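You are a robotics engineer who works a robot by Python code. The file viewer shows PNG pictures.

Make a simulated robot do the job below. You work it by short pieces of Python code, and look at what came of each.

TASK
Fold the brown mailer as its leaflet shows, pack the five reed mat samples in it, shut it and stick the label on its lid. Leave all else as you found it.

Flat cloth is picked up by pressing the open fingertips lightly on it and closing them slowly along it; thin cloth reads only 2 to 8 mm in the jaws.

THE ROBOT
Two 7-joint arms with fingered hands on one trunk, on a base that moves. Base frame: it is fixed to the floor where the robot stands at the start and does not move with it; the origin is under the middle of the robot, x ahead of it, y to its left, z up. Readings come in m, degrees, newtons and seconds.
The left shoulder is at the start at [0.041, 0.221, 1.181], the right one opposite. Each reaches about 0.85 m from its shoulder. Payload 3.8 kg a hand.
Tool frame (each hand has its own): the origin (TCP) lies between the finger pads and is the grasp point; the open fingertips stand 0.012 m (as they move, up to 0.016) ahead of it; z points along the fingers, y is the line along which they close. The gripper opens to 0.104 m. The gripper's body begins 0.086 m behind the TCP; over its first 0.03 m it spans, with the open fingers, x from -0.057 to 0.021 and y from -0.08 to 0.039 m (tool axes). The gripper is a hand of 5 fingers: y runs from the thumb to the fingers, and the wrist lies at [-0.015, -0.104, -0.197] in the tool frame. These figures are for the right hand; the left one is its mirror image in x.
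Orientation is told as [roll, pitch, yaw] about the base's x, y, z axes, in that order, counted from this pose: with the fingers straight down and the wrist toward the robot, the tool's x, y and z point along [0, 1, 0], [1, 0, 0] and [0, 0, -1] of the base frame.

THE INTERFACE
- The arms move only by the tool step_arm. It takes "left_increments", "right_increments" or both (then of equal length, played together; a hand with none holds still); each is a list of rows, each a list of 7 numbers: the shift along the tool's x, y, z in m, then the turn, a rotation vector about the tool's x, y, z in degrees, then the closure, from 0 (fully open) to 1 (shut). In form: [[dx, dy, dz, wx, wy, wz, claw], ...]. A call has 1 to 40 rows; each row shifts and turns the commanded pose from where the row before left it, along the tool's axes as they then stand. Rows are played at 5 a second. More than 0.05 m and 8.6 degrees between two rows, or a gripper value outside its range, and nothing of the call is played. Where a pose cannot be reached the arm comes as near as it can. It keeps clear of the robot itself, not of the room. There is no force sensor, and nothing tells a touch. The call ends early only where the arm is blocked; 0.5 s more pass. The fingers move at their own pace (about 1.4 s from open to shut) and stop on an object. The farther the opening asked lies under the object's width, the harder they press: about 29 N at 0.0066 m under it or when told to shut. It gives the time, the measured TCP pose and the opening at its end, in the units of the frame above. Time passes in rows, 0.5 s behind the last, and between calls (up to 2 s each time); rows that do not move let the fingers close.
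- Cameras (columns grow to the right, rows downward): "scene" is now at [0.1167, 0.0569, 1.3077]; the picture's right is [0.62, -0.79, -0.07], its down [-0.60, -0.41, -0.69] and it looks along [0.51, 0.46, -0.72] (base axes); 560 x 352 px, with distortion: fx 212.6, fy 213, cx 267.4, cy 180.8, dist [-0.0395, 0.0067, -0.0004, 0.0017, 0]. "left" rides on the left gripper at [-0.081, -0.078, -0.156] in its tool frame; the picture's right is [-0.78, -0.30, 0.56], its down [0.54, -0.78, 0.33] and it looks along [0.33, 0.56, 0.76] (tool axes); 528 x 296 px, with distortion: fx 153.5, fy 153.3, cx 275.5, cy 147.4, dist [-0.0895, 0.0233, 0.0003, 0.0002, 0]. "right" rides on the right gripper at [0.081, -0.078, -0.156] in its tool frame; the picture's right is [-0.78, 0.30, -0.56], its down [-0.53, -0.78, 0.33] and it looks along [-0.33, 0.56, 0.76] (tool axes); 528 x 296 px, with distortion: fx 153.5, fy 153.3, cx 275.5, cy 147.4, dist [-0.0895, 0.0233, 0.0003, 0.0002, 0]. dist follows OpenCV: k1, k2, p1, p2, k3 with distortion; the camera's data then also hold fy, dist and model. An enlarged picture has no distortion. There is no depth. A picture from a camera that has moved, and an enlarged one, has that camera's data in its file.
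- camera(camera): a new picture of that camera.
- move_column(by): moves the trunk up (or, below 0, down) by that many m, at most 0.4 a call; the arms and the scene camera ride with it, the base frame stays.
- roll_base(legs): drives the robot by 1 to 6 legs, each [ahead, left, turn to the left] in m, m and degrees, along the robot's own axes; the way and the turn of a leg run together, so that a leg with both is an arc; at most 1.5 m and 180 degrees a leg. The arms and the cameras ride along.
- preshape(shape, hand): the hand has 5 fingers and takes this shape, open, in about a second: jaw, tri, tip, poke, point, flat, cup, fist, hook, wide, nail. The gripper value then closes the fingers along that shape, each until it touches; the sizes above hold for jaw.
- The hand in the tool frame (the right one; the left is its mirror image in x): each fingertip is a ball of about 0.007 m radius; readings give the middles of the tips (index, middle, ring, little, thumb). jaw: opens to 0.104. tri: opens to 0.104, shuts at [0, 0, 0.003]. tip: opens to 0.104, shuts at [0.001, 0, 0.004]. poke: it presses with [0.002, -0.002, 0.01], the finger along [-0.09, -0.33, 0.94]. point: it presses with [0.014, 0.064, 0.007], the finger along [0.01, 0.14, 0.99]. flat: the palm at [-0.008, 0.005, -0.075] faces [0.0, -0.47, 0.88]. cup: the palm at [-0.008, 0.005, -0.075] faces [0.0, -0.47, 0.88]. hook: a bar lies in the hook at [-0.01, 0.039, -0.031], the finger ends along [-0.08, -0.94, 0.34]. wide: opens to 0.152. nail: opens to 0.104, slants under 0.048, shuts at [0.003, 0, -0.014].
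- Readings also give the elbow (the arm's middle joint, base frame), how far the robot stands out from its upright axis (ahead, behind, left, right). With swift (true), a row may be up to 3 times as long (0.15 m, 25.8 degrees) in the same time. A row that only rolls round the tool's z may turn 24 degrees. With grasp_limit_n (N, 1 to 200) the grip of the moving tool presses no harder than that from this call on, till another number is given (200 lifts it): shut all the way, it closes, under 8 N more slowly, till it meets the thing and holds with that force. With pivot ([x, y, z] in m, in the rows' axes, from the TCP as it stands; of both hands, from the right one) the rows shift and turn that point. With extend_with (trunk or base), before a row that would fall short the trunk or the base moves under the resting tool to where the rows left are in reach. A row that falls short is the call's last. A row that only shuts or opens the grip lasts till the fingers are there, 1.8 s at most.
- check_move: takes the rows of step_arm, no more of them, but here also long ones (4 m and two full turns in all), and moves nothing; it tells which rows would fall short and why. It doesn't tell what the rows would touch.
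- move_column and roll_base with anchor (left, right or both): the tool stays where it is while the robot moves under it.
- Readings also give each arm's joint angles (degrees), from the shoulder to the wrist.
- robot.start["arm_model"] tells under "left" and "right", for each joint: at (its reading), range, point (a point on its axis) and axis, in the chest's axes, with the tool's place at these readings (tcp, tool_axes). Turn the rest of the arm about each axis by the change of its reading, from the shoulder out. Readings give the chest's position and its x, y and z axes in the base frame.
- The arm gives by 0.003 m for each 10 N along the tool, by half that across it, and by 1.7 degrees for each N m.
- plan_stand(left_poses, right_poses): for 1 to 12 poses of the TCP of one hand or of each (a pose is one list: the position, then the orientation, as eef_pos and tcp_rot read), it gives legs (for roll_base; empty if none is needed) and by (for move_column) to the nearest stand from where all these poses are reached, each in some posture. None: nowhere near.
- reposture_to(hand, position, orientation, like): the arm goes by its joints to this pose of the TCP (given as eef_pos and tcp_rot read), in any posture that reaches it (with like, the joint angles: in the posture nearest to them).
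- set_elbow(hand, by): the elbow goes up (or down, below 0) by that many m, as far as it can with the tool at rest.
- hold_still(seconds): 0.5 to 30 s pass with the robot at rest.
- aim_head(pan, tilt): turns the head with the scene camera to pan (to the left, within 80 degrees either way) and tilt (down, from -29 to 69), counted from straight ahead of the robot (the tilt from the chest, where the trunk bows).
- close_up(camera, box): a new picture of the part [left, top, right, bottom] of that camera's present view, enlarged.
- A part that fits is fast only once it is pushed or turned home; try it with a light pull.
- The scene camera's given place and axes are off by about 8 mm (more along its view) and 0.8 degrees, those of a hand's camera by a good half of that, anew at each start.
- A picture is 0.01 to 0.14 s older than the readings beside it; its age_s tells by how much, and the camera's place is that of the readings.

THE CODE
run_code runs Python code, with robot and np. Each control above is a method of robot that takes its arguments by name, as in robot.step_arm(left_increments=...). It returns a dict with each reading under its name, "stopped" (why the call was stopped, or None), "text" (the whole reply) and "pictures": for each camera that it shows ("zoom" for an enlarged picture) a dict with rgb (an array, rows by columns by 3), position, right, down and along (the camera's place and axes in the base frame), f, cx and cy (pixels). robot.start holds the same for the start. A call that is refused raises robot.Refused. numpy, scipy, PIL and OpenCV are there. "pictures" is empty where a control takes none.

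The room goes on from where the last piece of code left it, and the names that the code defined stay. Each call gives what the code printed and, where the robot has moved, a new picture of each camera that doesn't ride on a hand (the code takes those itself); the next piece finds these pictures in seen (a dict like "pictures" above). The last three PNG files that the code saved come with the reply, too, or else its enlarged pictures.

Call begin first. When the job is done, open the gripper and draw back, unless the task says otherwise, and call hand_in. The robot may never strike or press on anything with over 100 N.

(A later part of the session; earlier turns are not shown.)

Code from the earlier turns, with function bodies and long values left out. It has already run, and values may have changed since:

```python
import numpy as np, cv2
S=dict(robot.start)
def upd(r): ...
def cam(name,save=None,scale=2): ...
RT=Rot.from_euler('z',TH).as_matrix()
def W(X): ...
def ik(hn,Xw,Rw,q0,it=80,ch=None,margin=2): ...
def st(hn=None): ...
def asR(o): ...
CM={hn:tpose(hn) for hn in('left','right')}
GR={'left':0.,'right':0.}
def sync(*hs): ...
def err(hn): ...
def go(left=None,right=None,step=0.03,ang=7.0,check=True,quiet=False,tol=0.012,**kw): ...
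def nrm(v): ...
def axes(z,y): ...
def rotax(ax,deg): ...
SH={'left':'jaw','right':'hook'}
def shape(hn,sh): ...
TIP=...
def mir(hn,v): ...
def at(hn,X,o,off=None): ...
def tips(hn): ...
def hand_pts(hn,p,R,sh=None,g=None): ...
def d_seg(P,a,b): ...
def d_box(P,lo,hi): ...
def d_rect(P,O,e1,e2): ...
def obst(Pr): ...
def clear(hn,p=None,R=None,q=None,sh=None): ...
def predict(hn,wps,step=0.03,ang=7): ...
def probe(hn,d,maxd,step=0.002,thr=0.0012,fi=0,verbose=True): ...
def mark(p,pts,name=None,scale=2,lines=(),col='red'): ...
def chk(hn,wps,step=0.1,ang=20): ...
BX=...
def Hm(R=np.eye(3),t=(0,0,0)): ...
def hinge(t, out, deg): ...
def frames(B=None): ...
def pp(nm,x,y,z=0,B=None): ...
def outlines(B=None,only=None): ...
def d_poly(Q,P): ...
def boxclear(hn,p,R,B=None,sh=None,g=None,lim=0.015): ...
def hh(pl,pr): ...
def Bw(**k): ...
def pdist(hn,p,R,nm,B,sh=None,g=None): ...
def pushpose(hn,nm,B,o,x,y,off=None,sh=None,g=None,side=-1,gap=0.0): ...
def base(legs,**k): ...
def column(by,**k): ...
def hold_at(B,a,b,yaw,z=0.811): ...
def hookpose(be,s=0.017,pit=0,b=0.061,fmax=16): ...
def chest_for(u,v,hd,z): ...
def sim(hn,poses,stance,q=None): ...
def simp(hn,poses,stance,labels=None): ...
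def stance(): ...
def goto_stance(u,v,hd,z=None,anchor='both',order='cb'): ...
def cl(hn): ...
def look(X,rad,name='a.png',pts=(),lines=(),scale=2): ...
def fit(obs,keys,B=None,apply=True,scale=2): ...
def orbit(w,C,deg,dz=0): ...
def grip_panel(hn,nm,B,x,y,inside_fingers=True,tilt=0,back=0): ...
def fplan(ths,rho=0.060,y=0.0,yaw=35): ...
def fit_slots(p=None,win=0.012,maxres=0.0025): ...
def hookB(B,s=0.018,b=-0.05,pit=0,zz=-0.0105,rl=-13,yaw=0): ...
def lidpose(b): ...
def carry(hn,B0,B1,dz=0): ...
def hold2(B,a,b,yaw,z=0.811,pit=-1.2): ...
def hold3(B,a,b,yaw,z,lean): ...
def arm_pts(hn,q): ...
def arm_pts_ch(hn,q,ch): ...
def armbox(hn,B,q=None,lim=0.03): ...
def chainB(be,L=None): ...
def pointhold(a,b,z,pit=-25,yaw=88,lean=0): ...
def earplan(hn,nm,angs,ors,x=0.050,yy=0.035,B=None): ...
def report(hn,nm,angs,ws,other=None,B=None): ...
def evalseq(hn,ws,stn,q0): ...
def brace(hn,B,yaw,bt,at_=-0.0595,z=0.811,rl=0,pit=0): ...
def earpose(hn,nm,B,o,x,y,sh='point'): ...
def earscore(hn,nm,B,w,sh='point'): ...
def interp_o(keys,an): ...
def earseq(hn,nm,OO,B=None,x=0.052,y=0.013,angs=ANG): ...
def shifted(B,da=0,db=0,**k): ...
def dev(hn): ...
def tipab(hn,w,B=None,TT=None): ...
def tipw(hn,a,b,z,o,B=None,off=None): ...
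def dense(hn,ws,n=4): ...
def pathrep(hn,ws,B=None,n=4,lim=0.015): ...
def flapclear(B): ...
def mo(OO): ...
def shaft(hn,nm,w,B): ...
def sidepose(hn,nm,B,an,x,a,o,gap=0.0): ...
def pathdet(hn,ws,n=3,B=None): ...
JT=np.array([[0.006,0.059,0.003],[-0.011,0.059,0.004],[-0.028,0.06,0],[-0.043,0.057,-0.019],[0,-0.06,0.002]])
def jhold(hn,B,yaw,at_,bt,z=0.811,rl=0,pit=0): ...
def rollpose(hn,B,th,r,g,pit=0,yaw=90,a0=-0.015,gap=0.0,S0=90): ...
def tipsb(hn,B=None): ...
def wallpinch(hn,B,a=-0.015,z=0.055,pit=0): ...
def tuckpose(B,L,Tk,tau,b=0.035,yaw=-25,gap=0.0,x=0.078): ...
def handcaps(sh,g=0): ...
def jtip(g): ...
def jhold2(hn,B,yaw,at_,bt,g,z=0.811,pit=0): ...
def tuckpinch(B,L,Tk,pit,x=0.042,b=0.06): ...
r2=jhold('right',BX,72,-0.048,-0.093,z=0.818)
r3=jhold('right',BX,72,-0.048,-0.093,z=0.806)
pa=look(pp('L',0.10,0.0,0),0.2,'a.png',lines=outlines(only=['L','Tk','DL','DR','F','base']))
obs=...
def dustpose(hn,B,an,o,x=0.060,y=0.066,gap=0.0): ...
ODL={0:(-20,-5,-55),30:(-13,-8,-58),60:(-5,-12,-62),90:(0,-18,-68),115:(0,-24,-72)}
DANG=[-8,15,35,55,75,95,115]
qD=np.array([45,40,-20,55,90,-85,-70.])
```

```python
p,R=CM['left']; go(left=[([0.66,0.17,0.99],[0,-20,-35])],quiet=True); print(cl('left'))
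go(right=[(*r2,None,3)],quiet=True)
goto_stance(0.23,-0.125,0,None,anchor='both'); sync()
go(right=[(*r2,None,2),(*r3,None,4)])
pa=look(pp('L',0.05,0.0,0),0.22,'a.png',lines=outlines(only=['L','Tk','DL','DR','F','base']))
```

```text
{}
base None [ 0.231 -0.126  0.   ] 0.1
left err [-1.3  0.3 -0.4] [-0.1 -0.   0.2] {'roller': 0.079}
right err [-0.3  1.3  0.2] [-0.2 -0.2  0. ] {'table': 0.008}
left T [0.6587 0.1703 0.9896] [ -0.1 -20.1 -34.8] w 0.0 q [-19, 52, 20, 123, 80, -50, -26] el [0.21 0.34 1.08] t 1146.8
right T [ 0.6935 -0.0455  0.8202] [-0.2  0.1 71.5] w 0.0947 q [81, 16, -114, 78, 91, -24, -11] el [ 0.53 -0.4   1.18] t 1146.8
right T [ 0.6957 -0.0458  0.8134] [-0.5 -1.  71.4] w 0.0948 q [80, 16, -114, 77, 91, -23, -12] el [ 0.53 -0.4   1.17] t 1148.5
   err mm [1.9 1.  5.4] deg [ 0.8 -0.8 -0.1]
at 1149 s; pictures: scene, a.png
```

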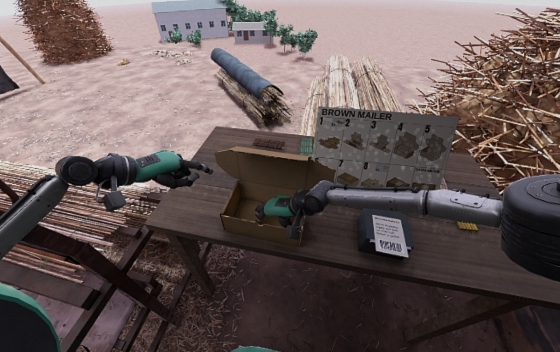

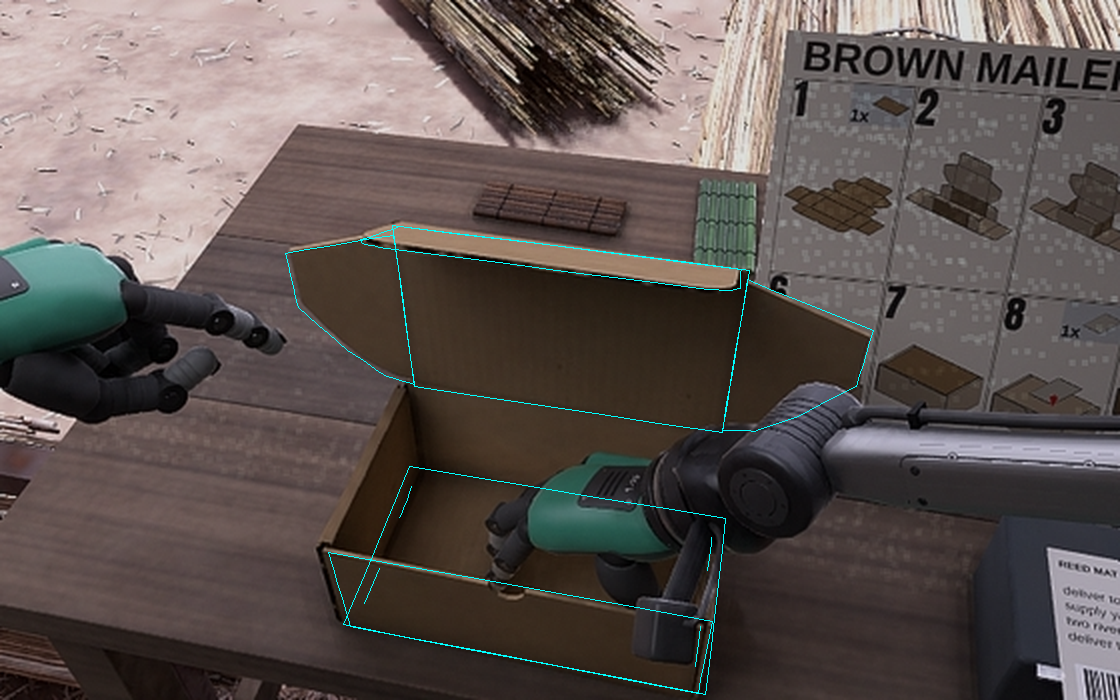

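```python
BX['v']+=0.002
def pathmin(hn,ws,n=4):
    q=np.array(S[hn+'_joint angles'],float); m=9; em=0
    for w in dense(hn,ws,n):
        q,e=ik(hn,W(w[0]),RT@w[1],q); o=clear(hn,*w,q)[2]; m=min(m,o['post'],o['roller'],o['leaflet'],o['disp'],o['frame']); em=max(em,e)
    return m,em
ws=[tipw('left',0.03,0.197,0.15,(-14,-8,-46)),tipw('left',0.092,0.196,0.15,ODL[0]),tipw('left',0.092,0.168,0.15,ODL[0])]
wD=[dustpose('left',BX,an,interp_o(ODL,an))[0] for an in DANG[1:]]
pathrep('left',ws); m,e=pathmin('left',ws+wD); print(m,e)
if m>0.03 and e<0.003:
    go(left=ws,step=0.02); print(cl('left'))
    go(left=[(*w,None,3) for w in wD]); print(cl('left'),np.array(S['left_fingertips'][0]))
    pa=look(pp('L',0.06,0.06,0),0.14,'a.png',lines=outlines(Bw(DL=115),only=['L','Tk','DL','F']))
```

```text
left {'roller': (30, 0.75), 'post': (35, 0.75), 'DL': (5, 3.0)} q [62, 35, -30, 36, 88, -89, -60] emax 0.0003
0.03 0.0002879027949410804
at 1149 s; pictures: none, as the robot has not moved
```

```python
upd(robot.set_elbow(hand='left',by=-0.04)); st('left')
ws=[tipw('left',0.035,0.15,0.15,(-12,-8,-42)),tipw('left',0.058,0.195,0.15,(-17,-5,-48)),tipw('left',0.092,0.195,0.15,ODL[0]),tipw('left',0.092,0.168,0.15,ODL[0])]
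pathrep('left',ws); m,e=pathmin('left',ws+wD); print(m,e)
if m>0.033 and e<0.003:
    go(left=ws,step=0.02); print(cl('left'))
    go(left=[(*w,None,3) for w in wD]); print(cl('left'),np.array(S['left_fingertips'][0]))
    pa=look(pp('L',0.06,0.06,0),0.14,'a.png',lines=outlines(Bw(DL=115),only=['L','Tk','DL','F']))
```

```text
left T [0.6586 0.1686 0.991 ] [ -0.1 -20.1 -34.8] w 0.0 q [-14, 43, 21, 123, 75, -59, -28] el [0.22 0.31 1.04] t 1151.5
left {'DL': (5, 4.0)} q [60, 34, -23, 36, 81, -91, -60] emax 0.0002
0.061 0.00028667875689596285
left T [0.7931 0.2099 0.9476] [-20.2  -2.9 -52.6] w 0.0 q [60, 33, -22, 35, 80, -92, -60] el [0.48 0.25 1.14] t 1155.2
   err mm [-1.4 -2.2  0.5] deg [-0.   0.2 -0.1]
{}
left T [0.738  0.1347 0.9308] [ -0.2 -24.  -72.3] w 0.0958 q [27, 37, -7, 76, 96, -82, -75] el [0.38 0.27 1.04] t 1159.3
   err mm [-1. -1.  1.] deg [-0.1  0.2  0.1]
{} [-0.0144  0.0616  0.0005]
at 1159 s; pictures: scene, a.png
```

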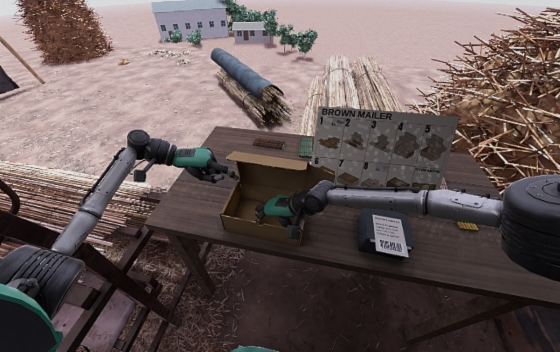

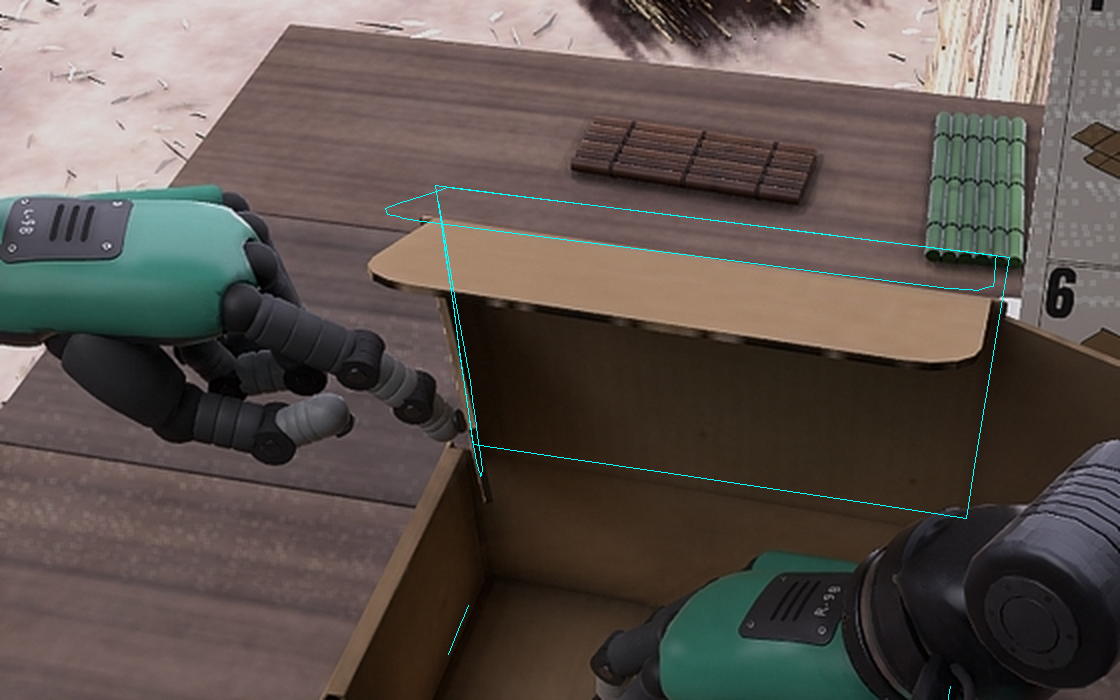

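```python
upd(robot.hold_still(seconds=13))
ws=[dustpose('left',BX,85,interp_o(ODL,100))[0],tipw('left',0.0,0.145,0.15,(0,-20,-58)),([0.62,0.13,0.97],[0,-15,-40])]
m,e=pathmin('left',ws); print(m,e)
go(left=[(*ws[0],None,4),ws[1],ws[2]],step=0.025); print(cl('left'))
BX.update(DL=90,L=11)
pa=look(pp('L',0.06,0.03,0),0.15,'a.png',lines=outlines(only=['L','Tk','DL','DR','F']))
```

```text
0.071 8.421616944896457e-05
left T [0.6187 0.128  0.9703] [  0.  -15.2 -39.9] w 0.0958 q [-19, 44, 18, 130, 71, -60, -26] el [0.2  0.31 1.05] t 1177.2
   err mm [-1.3 -2.   0.3] deg [-0.1 -0.2  0.1]
{}
at 1177 s; pictures: scene, a.png
```

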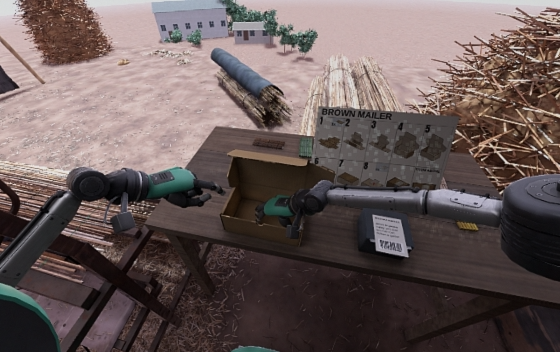

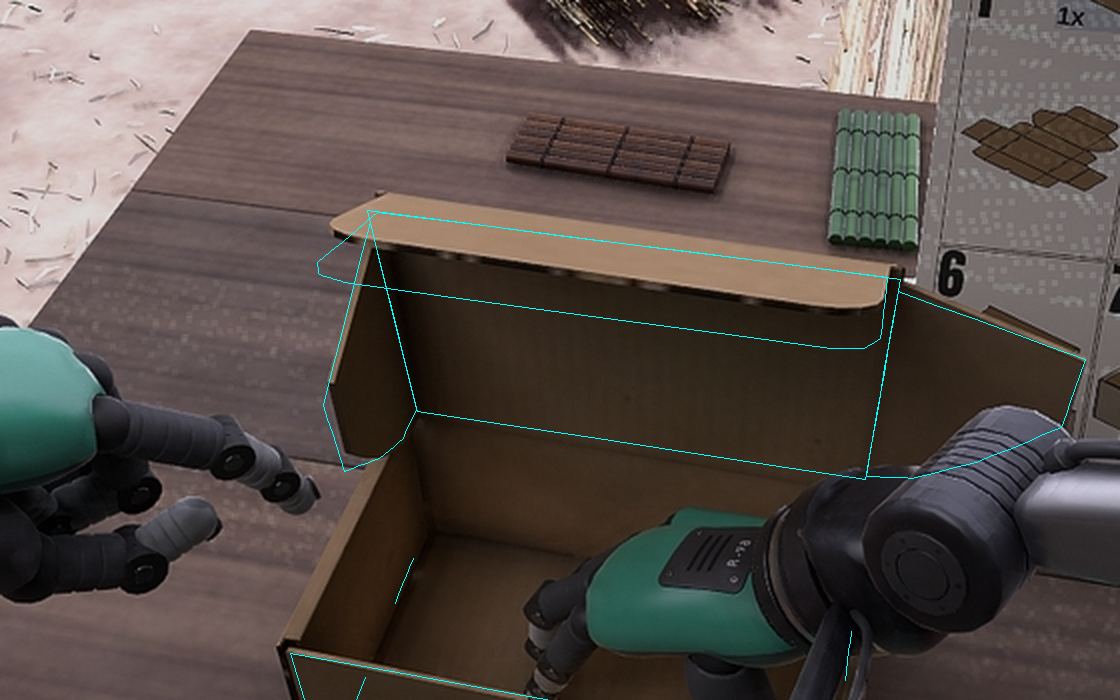

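```python
obs=[(pa,'L',0.135,0.1056,378,194),(pa,'L',0.135,-0.1056,902,271),(pa,'DL',0.0745,-0.103,333,384),(pa,'DL',0.0745,-0.058,352,455),(pa,'DR',0.0745,0.103,1083,354),(pa,'Tk',0.078,-0.085,858,312),(pa,'F',0.0845,-0.1134,287,647),(pa,'L',0,0.1056,418,411)]
fit(obs,['u','v','yaw','L','Tk','DL'])
p,R=CM['right']
ws=[(p+[0.003,0.003,0.016],R),(p+[-0.002,0.003,0.085],R),(p+[-0.05,0.0,0.115],R),([0.56,-0.16,0.94],[0,-12,40])]
pathrep('right',ws)
l2=jhold('left',BX,-42,-0.054,0.045,z=0.818); l3=jhold('left',BX,-42,-0.054,0.045,z=0.806)
SH['left']='jaw';GR['left']=0
print(tipab('left',l3,TT=JT).tolist(),boxclear('left',*l3,Bw(DR=115,L=15),lim=0.03))
for dz,da in((0.04,0.0),(0.075,0.0),(0.09,-0.02),(0.095,-0.06)): print(dz,{k:v[0] for k,v in boxclear('left',l2[0]+[da,0,dz],l2[1],lim=0.02).items()})
SH['left']='point'
```

```text
{'u': 0.7288, 'v': -0.0141, 'yaw': -1.1509, 'L': 7.5691, 'Tk': 58.4728, 'DL': 90.9418} rms px 5.8
right {'base': (-4, 0.25), 'F': (1, 2.25), 'FR': (14, 0.25), 'SR3': (10, 0.25), 'table': (0, 0.25), 'Tk': (-5, 2.0), 'armTk': (11, 1.5), 'SR2': (13, 2.0)} q [81, 58, -111, 142, 14, -50, 71] emax 0.0003
[[0.0304, -0.0391, 0.001], [0.0418, -0.0265, 0.0], [0.0539, -0.0145, 0.004], [0.0617, -0.0013, 0.023], [-0.054, 0.045, 0.002]] {'base': (-8, (11, 59, 3)), 'F': (6, (0, -59, 2)), 'L': (16, (42, 28, -87)), 'Tk': (17, (15, -104, -197)), 'DL': (6, (15, -78, -162)), 'B': (-3, (44, 59, -14))}
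0.04 {'F': 8, 'L': 0, 'Tk': 15, 'DL': 19, 'B': -1}
0.075 {'F': 9, 'L': -3, 'Tk': -2, 'B': 12}
0.09 {'F': 9, 'L': 15, 'Tk': 16}
0.095 {}
at 1177 s; pictures: none, as the robot has not moved
```

```python
def tilt(w,deg,d=(0,0,0),B=None):
    B=B or BX; Q=rotax([0,0,1],B['yaw']); return (np.array(w[0])+Q@np.array(d,float),Q@rotax([0,1,0],-deg)@Q.T@asR(w[1]))
w=CM['right']
ws=[tilt(w,0,(0.003,0.003,0.016)),tilt(w,12,(0.005,0.003,0.05)),tilt(w,22,(0.005,0.003,0.115)),tilt(w,20,(-0.06,-0.02,0.125)),([0.57,-0.17,0.95],[0,-12,40])]
pathrep('right',ws)
l2=jhold('left',BX,-47,-0.055,0.04,z=0.818); l3=jhold('left',BX,-47,-0.055,0.04,z=0.806)
SH['left']='jaw';GR['left']=0
wl=[tilt(l2,16,(-0.08,0.01,0.125)),tilt(l2,16,(0.004,0,0.105)),tilt(l2,10,(0.002,0,0.055)),l2]
cm=CM['right']; CM['right']=(np.array(ws[-1][0]),asR(ws[-1][1])); pathrep('left',wl); CM['right']=cm
print(boxclear('left',*l3,Bw(DR=115,L=15),lim=0.03))
SH['left']='point'
```

```text
right {'base': (-4, 0.25), 'F': (8, 0.25), 'FR': (14, 0.25), 'SR3': (10, 0.25), 'table': (0, 0.25), 'SR2': (14, 2.5)} q [76, 62, -103, 142, 19, -49, 64] emax 0.0001
left {'Tk': (5, 2.0), 'L': (1, 2.0), 'F': (6, 3.75), 'B': (3, 4.0), 'table': (8, 4.0), 'base': (4, 4.0)} q [21, 26, -30, 94, 45, -62, -22] emax 0.0002
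{'base': (-8, (11, 59, 3)), 'F': (5, (0, -59, 2)), 'L': (19, (42, 28, -87)), 'Tk': (15, (15, -104, -197)), 'DL': (9, (15, -83, -169)), 'B': (3, (44, 59, -14))}
at 1177 s; pictures: none, as the robot has not moved
```

```python
go(right=[(*ws[0],None,3)]+ws[1:],step=0.025)
shape('right','point'); shape('left','jaw')
wl=[tilt(l2,16,(-0.08,0.01,0.125)),tilt(l2,18,(-0.006,0,0.108)),tilt(l2,10,(0.0,0,0.055)),l2]
pathrep('left',wl)
go(left=wl+[(*l3,None,4)],step=0.025); print(tipsb('left')[[0,1,4]].tolist())
ODR=mo(ODL); ODR[0]=(14,-4,65); ODR[30]=(9,-8,65); ODR[60]=(3,-12,66)
ws=[tipw('right',0.0,-0.195,0.15,(12,-8,55)),tipw('right',0.082,-0.196,0.15,ODR[0]),tipw('right',0.083,-0.168,0.15,ODR[0])]
wD=[dustpose('right',Bw(L=L),an,interp_o(ODR,an))[0] for an,L in zip(DANG[1:],(10,14,14,13,12,12))]
pathrep('right',ws); print(pathmin('right',ws+wD)); print([round(hh(CM['left'],w),3) for w in wD])
pa=look(pp('L',0.03,-0.03,0),0.2,'a.png',lines=outlines(only=['L','Tk','DL','DR','F']))
```

```text
right T [ 0.5696 -0.1698  0.9493] [ -0.1 -12.1  39.8] w 0.0948 q [74, 62, -102, 141, 18, -49, 64] el [ 0.4  -0.59  1.19] t 1183.2
   err mm [-0.4  0.2 -0.7] deg [-0.  -0.1 -0.2]
left {'Tk': (8, 2.0), 'L': (7, 3.0), 'F': (6, 2.5), 'B': (3, 4.0), 'table': (8, 4.0), 'base': (4, 4.0)} q [21, 26, -30, 94, 45, -62, -22] emax 0.0003
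left T [ 0.716  -0.0195  0.8138] [  0.1  -0.9 -48.2] w 0.095 q [21, 26, -30, 93, 45, -61, -24] el [0.36 0.21 1.  ] t 1190.7
   err mm [ 1.3 -1.8  5.8] deg [-0.6 -0.7 -0. ]
[[0.023, -0.053, 0.008], [0.0347, -0.0401, 0.0079], [-0.053, 0.0373, 0.0079]]
right {'DR': (8, 1.75)} q [85, 37, -99, 63, 133, -55, -52] emax 0.0001
(np.float64(0.054), np.float64(0.0002983123061462956))
[0.137, 0.123, 0.107, 0.089, 0.071, 0.054]
at 1191 s; pictures: scene, a.png
```

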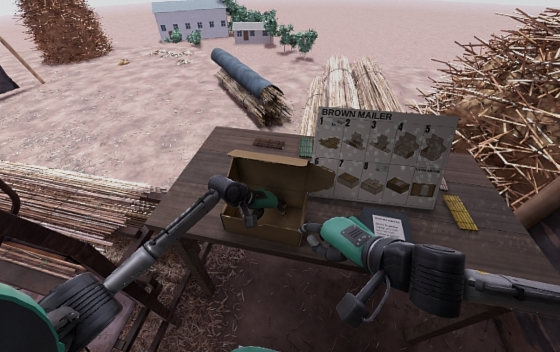

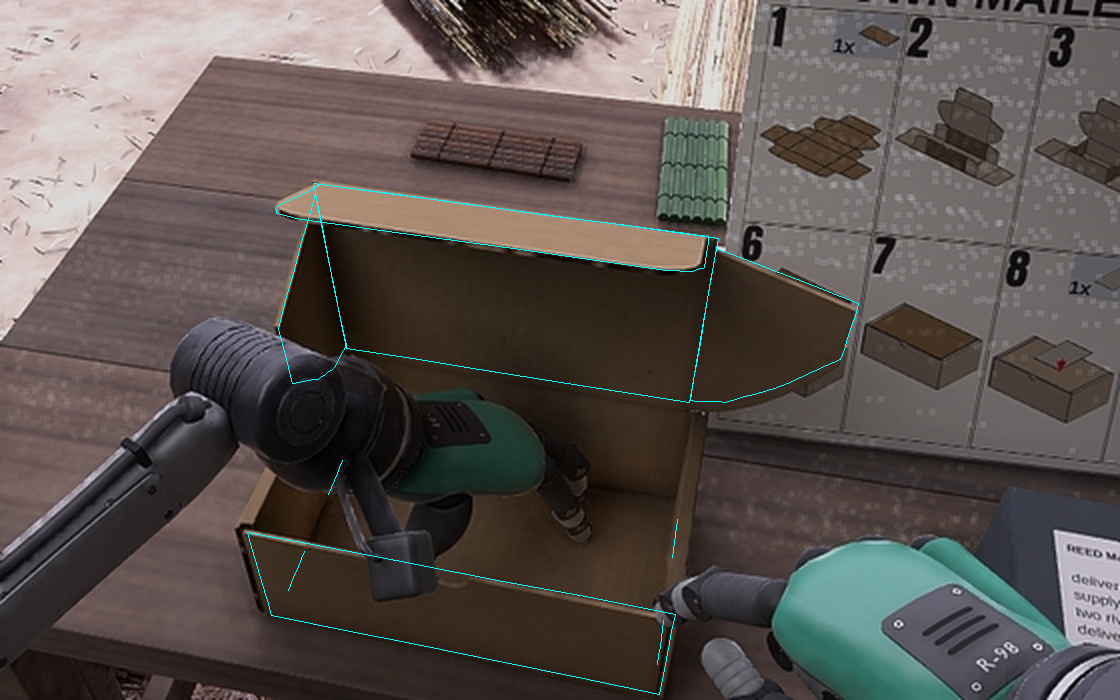

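```python
go(right=ws,step=0.025); print(cl('right'))
go(right=[(*w,None,3) for w in wD]); print(np.array(S['right_fingertips'][0]),err('left')[0].round(4))
pa=look(pp('L',0.06,-0.05,0),0.14,'a.png',lines=outlines(Bw(DR=115,L=13),only=['L','Tk','DR','F']))
```

```text
right T [ 0.7926 -0.2465  0.947 ] [13.7 -4.  63.7] w 0.0001 q [84, 37, -97, 63, 131, -55, -51] el [ 0.5  -0.49  1.21] t 1197.1
   err mm [-0.1 -0.7 -0.3] deg [-0.1 -0.3 -0.2]
{'leaflet': 0.055}
right T [ 0.7247 -0.1635  0.9183] [  0.1 -24.2  70.8] w 0.096 q [68, 48, -89, 92, 129, -25, -66] el [ 0.45 -0.54  1.16] t 1201.2
   err mm [ 0.8 -0.9 -0.3] deg [ 0.2  0.  -0. ]
[0.0137 0.0632 0.    ] [ 0.0014 -0.002   0.0059]
at 1201 s; pictures: scene, a.png
```

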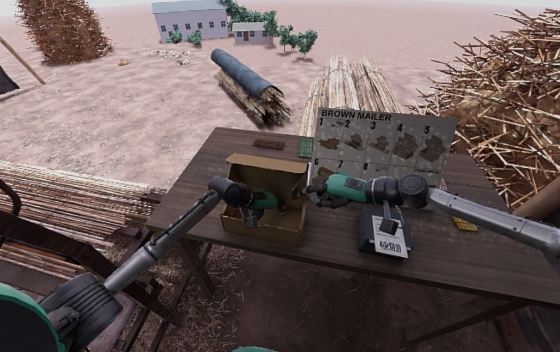

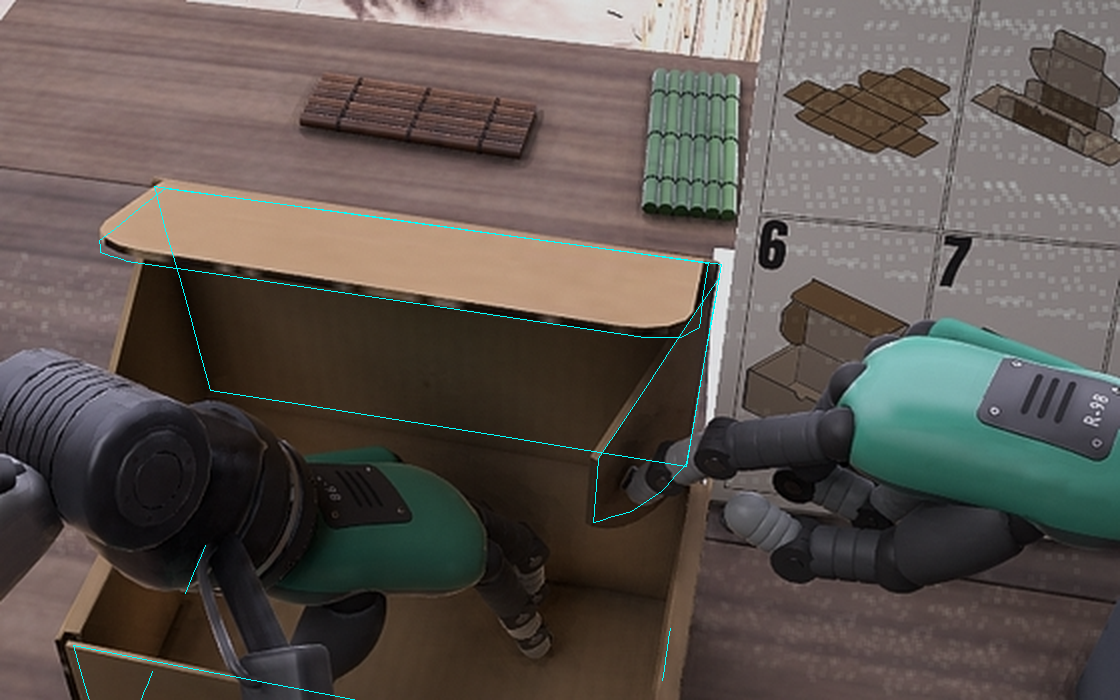

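```python
upd(robot.hold_still(seconds=12))
ws=[dustpose('right',Bw(L=12),85,interp_o(ODR,100))[0],tipw('right',-0.01,-0.15,0.15,(0,-20,60)),([0.58,-0.19,0.96],[0,-12,40])]
go(right=[(*ws[0],None,4),ws[1],ws[2]],step=0.025)
BX.update(DR=91,L=10)
pa=look(pp('L',0.06,0.0,0),0.16,'a.png',lines=outlines(only=['L','Tk','DL','DR','F']))
pl=cam('left',None,2); mark(pl,[],'l.png',2,outlines(only=['L','Tk','DR']))
```

```text
right T [ 0.5799 -0.1913  0.961 ] [ -0.  -12.2  39.7] w 0.096 q [72, 67, -97, 142, 25, -46, 57] el [ 0.38 -0.6   1.2 ] t 1218.3
   err mm [-0.1 -1.3  1. ] deg [ 0.1 -0.2 -0.3]
at 1219 s; pictures: scene, a.png, l.png
```

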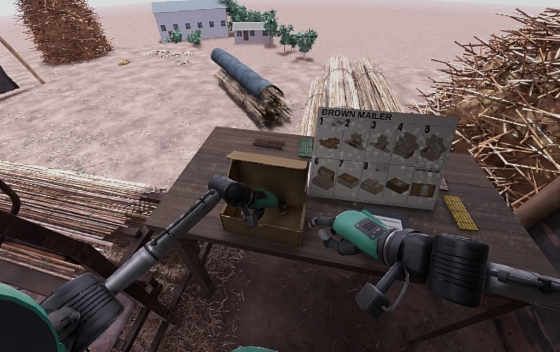

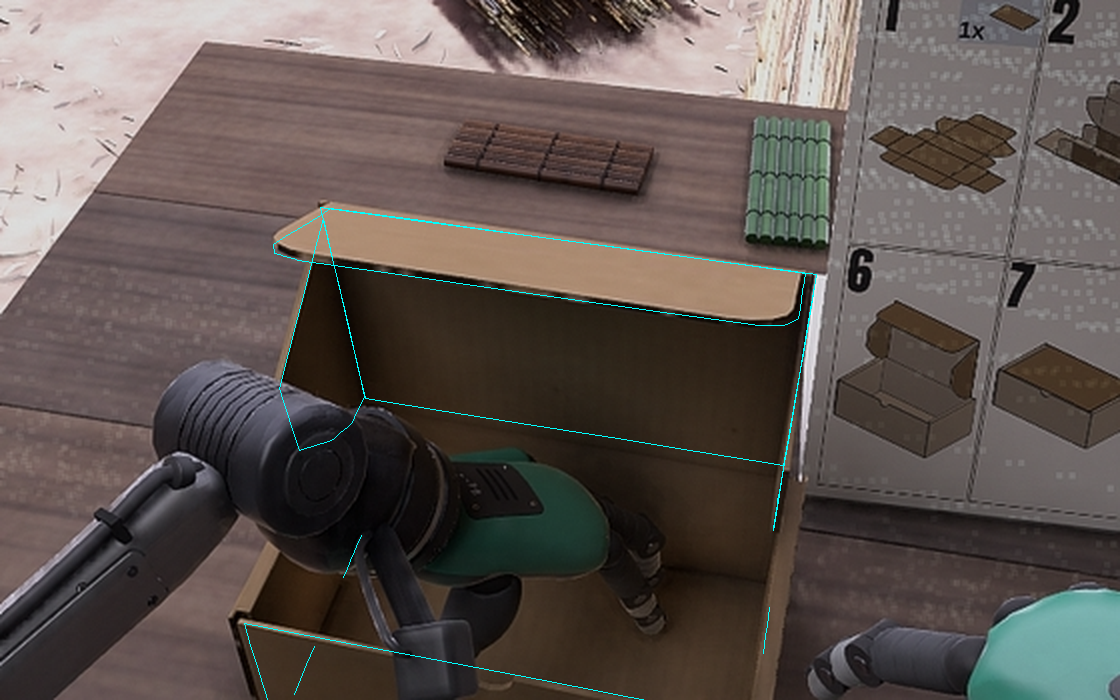

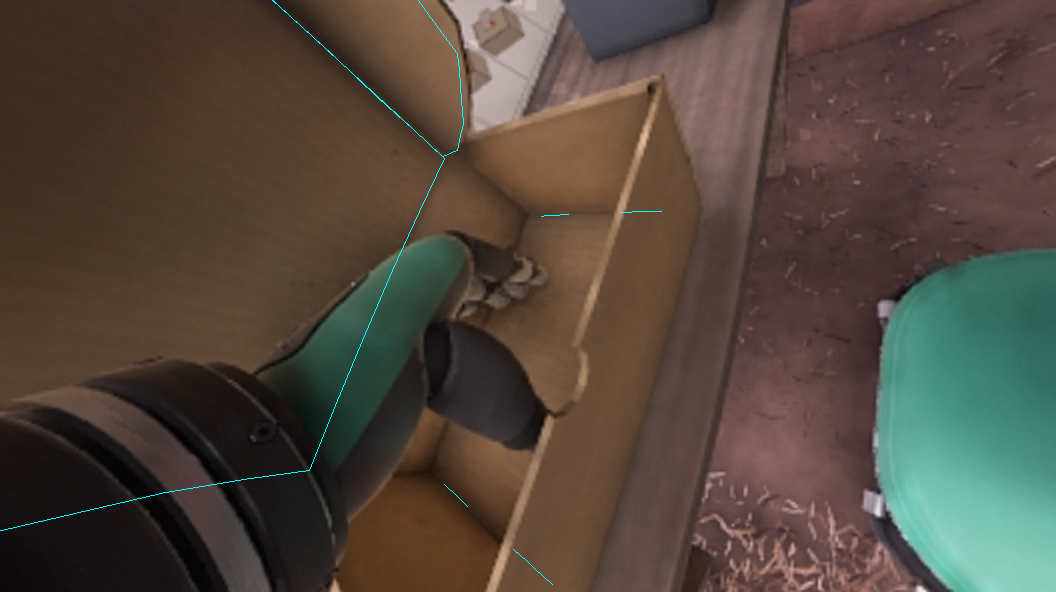

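```python
BX.update(L=9,Tk=59)
def edgepush(L,b=-0.055,gap=0.0):
    C=Bw(L=L); E=pp('Tk',0.078,b,-0.0015,C); R=asR([0,-8,20+BX['yaw']])
    return at('right',E+[-0.010-gap,0,0],R,[0.0125,0.058,-0.015]),C
ws=[edgepush(9,gap=0.03)[0],edgepush(9,gap=0.004)[0]]
wp=[edgepush(L)[0] for L in(0,-10,-22)]
pathrep('right',ws); print(pathmin('right',ws+wp),flapclear(Bw(L=-24)),chk('right',ws+wp)[:100])
```

```text
right {'Tk': (4, 2.0)} q [80, 34, -86, 125, 37, -80, 74] emax 0.0001
(np.float64(0.12), np.float64(0.00013936916300331327)) {'post': 0.359, 'leaflet': 0.028, 'disp': 0.152} every row is in reach
at 1221 s; pictures: scene
```

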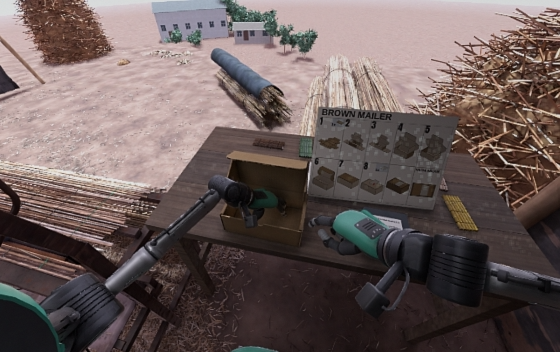

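```python
go(right=ws,step=0.025,quiet=True)
go(right=[(*w,None,3) for w in wp],quiet=True)
look(pp('L',0.06,0.0,0),0.2,'b.png',lines=outlines(Bw(L=-22),only=['L','Tk','F']))
upd(robot.hold_still(seconds=5))
go(right=[(*edgepush(-5)[0],None,3),edgepush(9,gap=0.02)[0],([0.60,-0.20,1.0],[0,-12,30])],step=0.025)
BX['L']=-4
pa=look(pp('L',0.06,0.0,0),0.2,'a.png',lines=outlines(only=['L','Tk','DL','DR','F']))
```

```text
right T [ 0.5994 -0.1998  0.9997] [  0.  -12.4  30. ] w 0.096 q [74, 66, -89, 144, 29, -57, 63] el [ 0.39 -0.6   1.2 ] t 1235.6
   err mm [-0.6  0.2 -0.3] deg [ 0.2 -0.3 -0. ]
at 1236 s; pictures: scene, b.png, a.png
```

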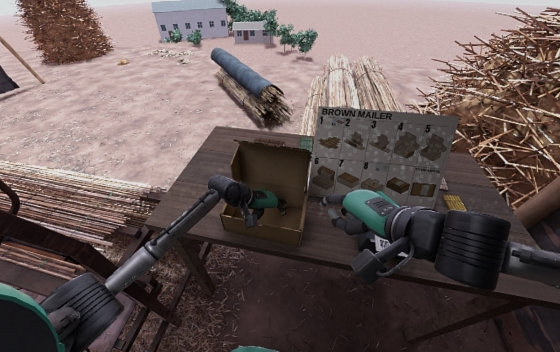

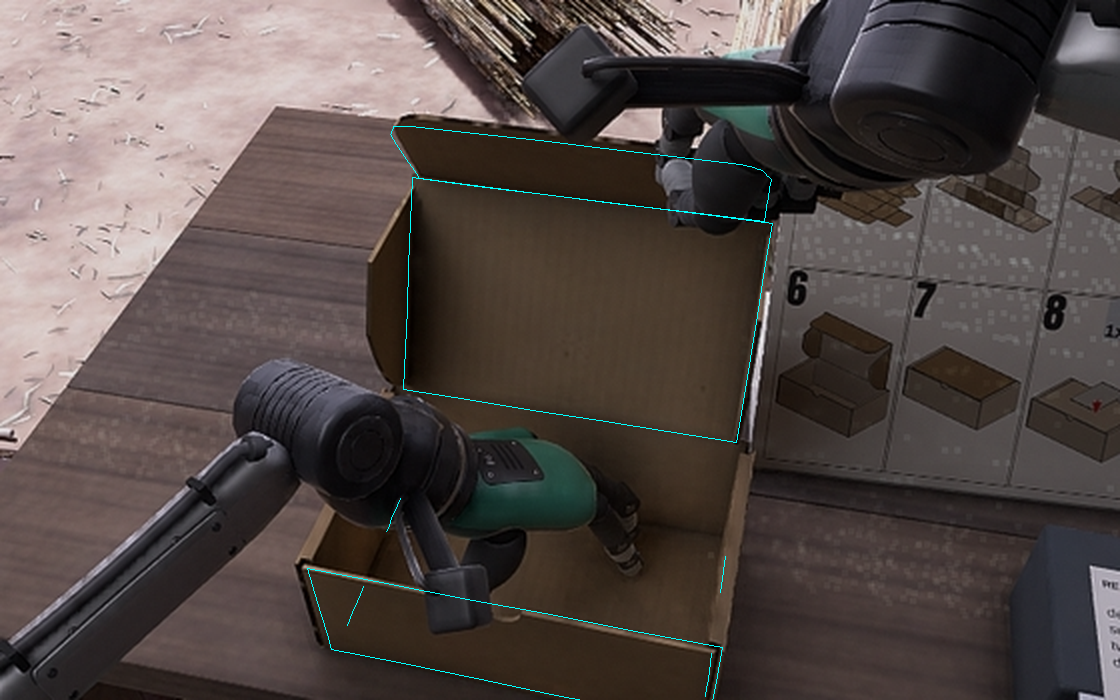

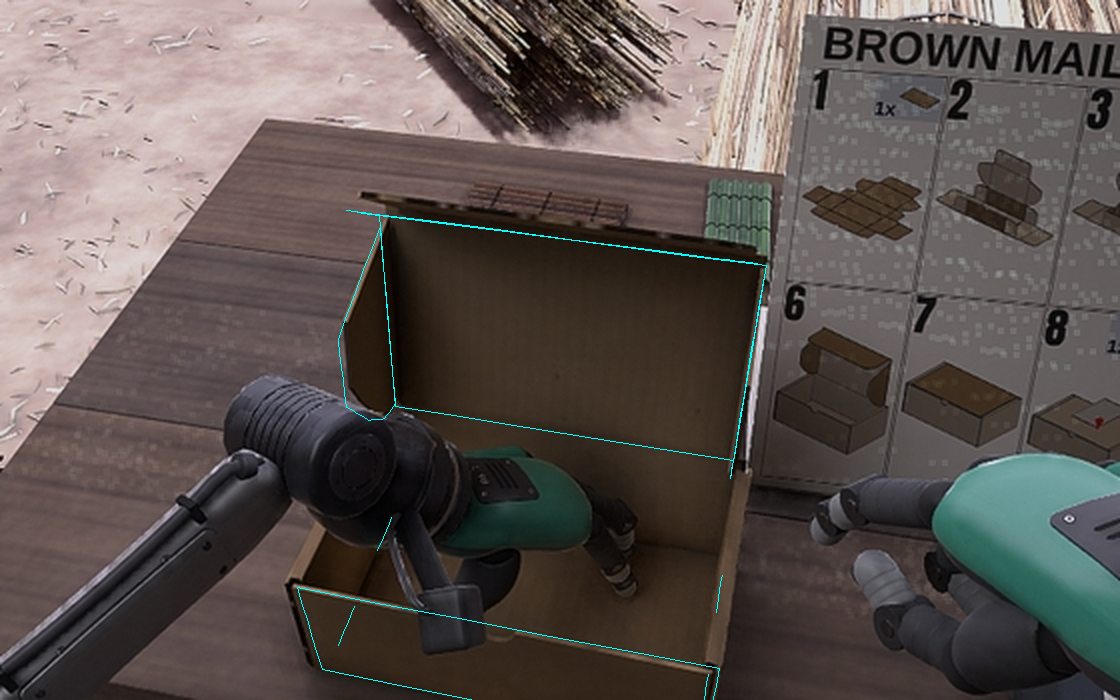

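```python
BX['L']=-8
wl=[tilt(l2,0,(0.001,0,0.002)),tilt(l2,6,(0.001,0,0.055)),tilt(l2,12,(-0.004,0,0.108)),tilt(l2,12,(-0.09,0.03,0.125))]
pathrep('left',wl)
go(left=[(*wl[0],None,3)]+wl[1:],step=0.025)
shape('right','jaw')
go(right=[([0.56,-0.30,0.90],[0,-15,10])],left=[([0.57,0.12,0.92],[0,-15,-15])],quiet=True)
pa=look(pp('L',0.0,0.0,0),0.22,'a.png',lines=outlines(only=['L','Tk','DL','DR','F','base']))
upd(robot.aim_head(pan=-45,tilt=40)); p1=cam('scene','s1.png',2)
upd(robot.aim_head(pan=-80,tilt=45)); p2=cam('scene','s2.png',2)
```

```text
left {'base': (-5, 0.25), 'F': (6, 0.25), 'B': (2, 0.75), 'table': (-1, 0.25), 'L': (7, 1.75)} q [1, 42, -14, 133, 43, -66, -12] emax 0.0002
left T [0.6257 0.0136 0.9458] [  8.9  -8.4 -48.8] w 0.0954 q [1, 42, -15, 134, 43, -65, -11] el [0.28 0.29 1.03] t 1240.6
   err mm [ 0.4 -0.6  0.8] deg [-0.1 -0.2 -0. ]
Traceback (most recent call last):
  File "code215", line 7, in <module>
    go(right=[([0.56,-0.30,0.90],[0,-15,10])],left=[([0.57,0.12,0.92],[0,-15,-15])],quiet=True)
    ~~^^^^^^^^^^^^^^^^^^^^^^^^^^^^^^^^^^^^^^^^^^^^^^^^^^^^^^^^^^^^^^^^^^^^^^^^^^^^^^^^^^^^^^^^^
  File "code12", line 24, in go
    raise Short('CHECK (chunk %d): '%i+t)
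Short: CHECK (chunk 0): right hand would fall short: row 1, 2, 3, 4 (row 1: joint 4 at its end (1 is at the shoulder); short by 0.02 m and 3.0 degrees; the last pose is in reach with the trunk moved by 0.05 m; with extend_with the robot looks for a place from which the rows are in reach)
left fingertips at the last pose, as now bent (base frame): [[0.53, 0.343, 0.933], [0.527, 0.36, 0.932], [0.524, 0.376, 0.935], [0.514, 0.39, 0.952], [0.416, 0.331, 0.904]]
right fingertips at the last pose, as now bent (base frame): [[0.678, -0.008, 0.912], [0.685, -0.024, 0.911], [0.69, -0.04, 0.912], [0.692, -0.057, 0.927], [0.588, -0.075, 0.883]]
at 1242 s; pictures: scene
```

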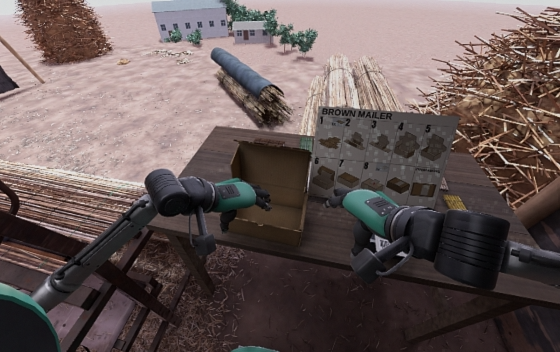

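```python
base([[-0.2,0,0]]); sync(); print(stance())
column(0.12); sync(); st()
upd(robot.aim_head(pan=0,tilt=42)); p0=cam('scene','s0.png',2)
upd(robot.aim_head(pan=-45,tilt=38)); p1=cam('scene','s1.png',2)
upd(robot.aim_head(pan=-80,tilt=45)); p2=cam('scene','s2.png',2)
```

```text
base None [ 0.03  -0.122  0.   ] -0.1
(np.float64(0.029822023370981478), np.float64(-0.12208446634220359), -0.10000000000000142, 1.2496)
col None [-0.001 -0.123  1.372] [-0.441, 0.015]
left T [0.429  0.0117 1.066 ] [  8.7  -8.2 -48.8] w 0.0954 q [7, 51, -24, 130, 45, -58, -4] el [0.09 0.32 1.19] t 1247.3
right T [ 0.4034 -0.2001  1.1195] [  0.  -12.   29.9] w 0.0965 q [39, 60, -57, 141, 30, -63, 47] el [ 0.16 -0.58  1.25] t 1247.3
at 1253 s; pictures: scene, s0.png, s1.png, s2.png
```

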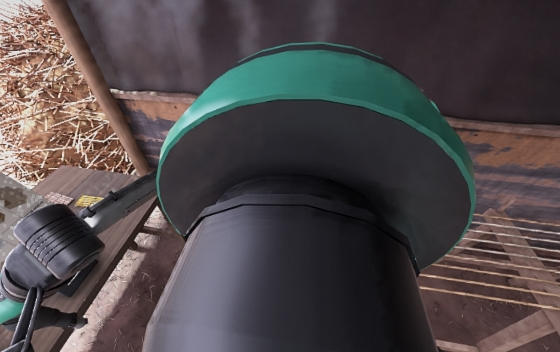

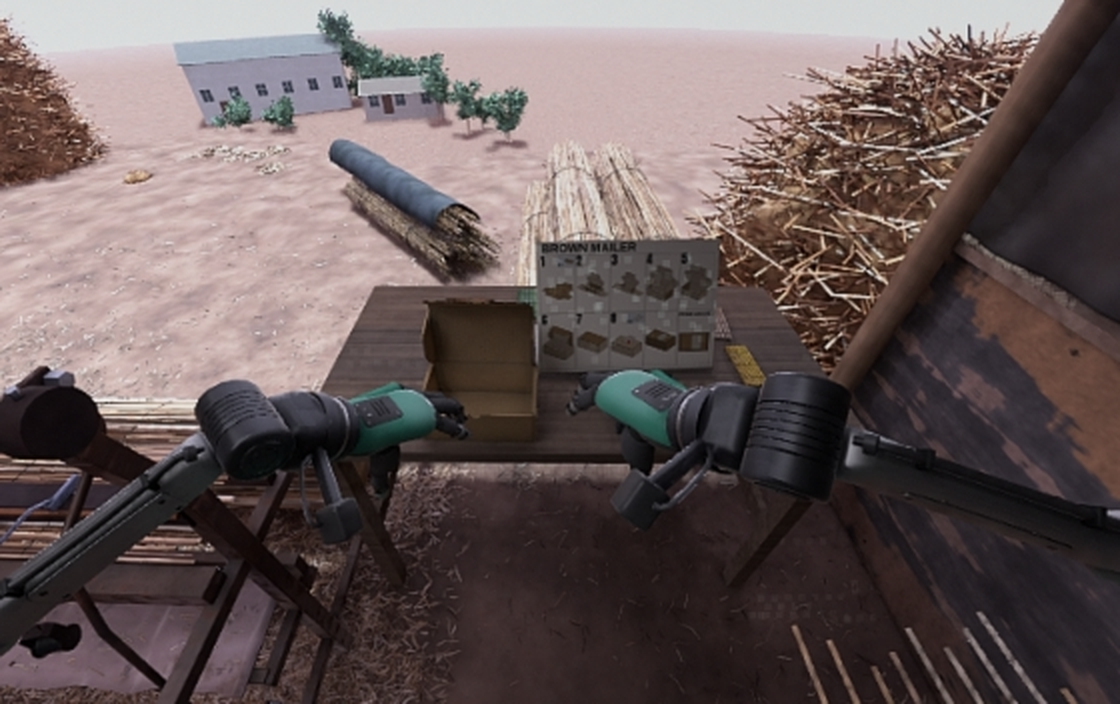

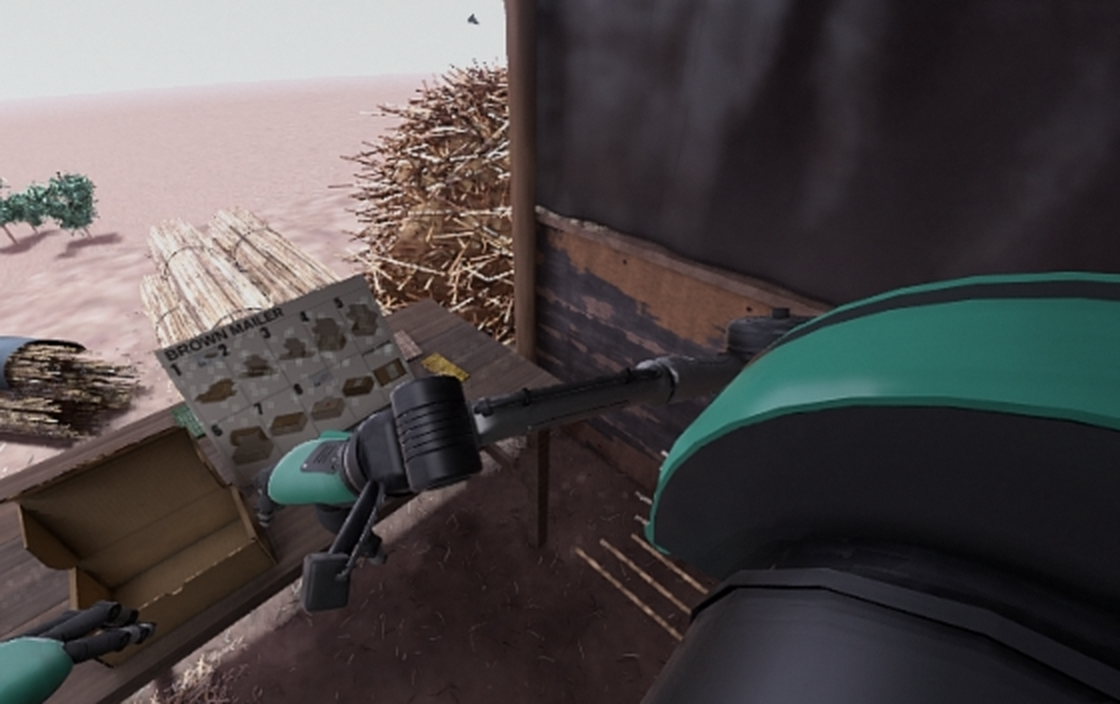

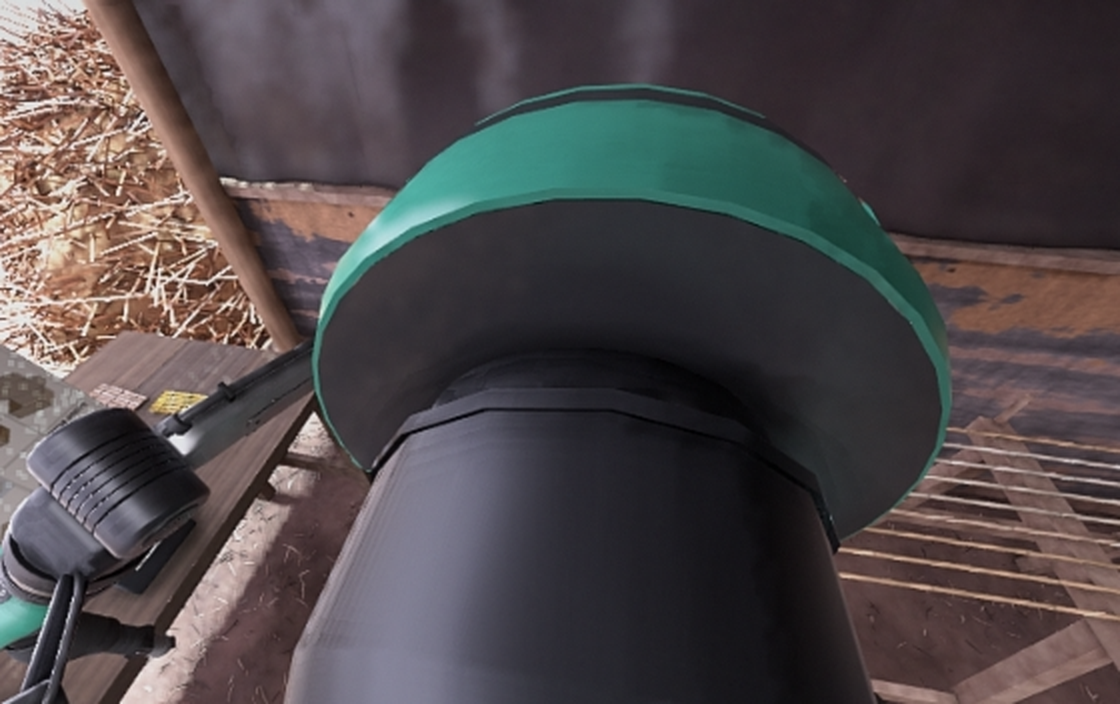

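```python
upd(robot.aim_head(pan=-5,tilt=62)); p0=cam('scene',None,2)
u0,v0=stance()[:2]
grid=[np.array([[u,-1.0,0],[u,0.5,0]]) for u in np.arange(0.2,1.21,0.2)]+[np.array([[0.2,v,0],[1.2,v,0]]) for v in np.arange(-1.0,0.41,0.2)]
grid=[np.linspace(g[0],g[1],20) for g in grid]
mark(p0,[],'s0.png',2,grid)
go(left=[([0.42,0.10,0.92],[0,-10,-85])]); print(cl('left'))
pl=cam('left',None,2)
L_=[np.linspace([u0+d,v0,0.3],[u0+d,v0,1.1],12) for d in(0.10,0.2,0.3)]+[np.linspace([u0,v0,z],[u0+0.35,v0,z],8) for z in(0.4,0.6,0.8,1.0)]
mark(pl,[],'l.png',2,L_)
print(S['stands out'],S['chest position'],S['chest axes'])
```

```text
left T [0.4173 0.1014 0.9216] [ -0.1 -10.  -85.2] w 0.0954 q [13, 49, -30, 87, 98, -66, -83] el [0.11 0.31 1.18] t 1259.1
   err mm [-2.7  1.4  1.6] deg [-0.   0.1 -0.2]
{}
[0.451, 0.378, 0.508, 0.528] [0.049, -0.1124, 1.3718] [[0.9142, 0.4054, -0.0013], [-0.4054, 0.9142, -0.0001], [0.0012, 0.0006, 1.0]]
at 1259 s; pictures: scene, s0.png, l.png
```

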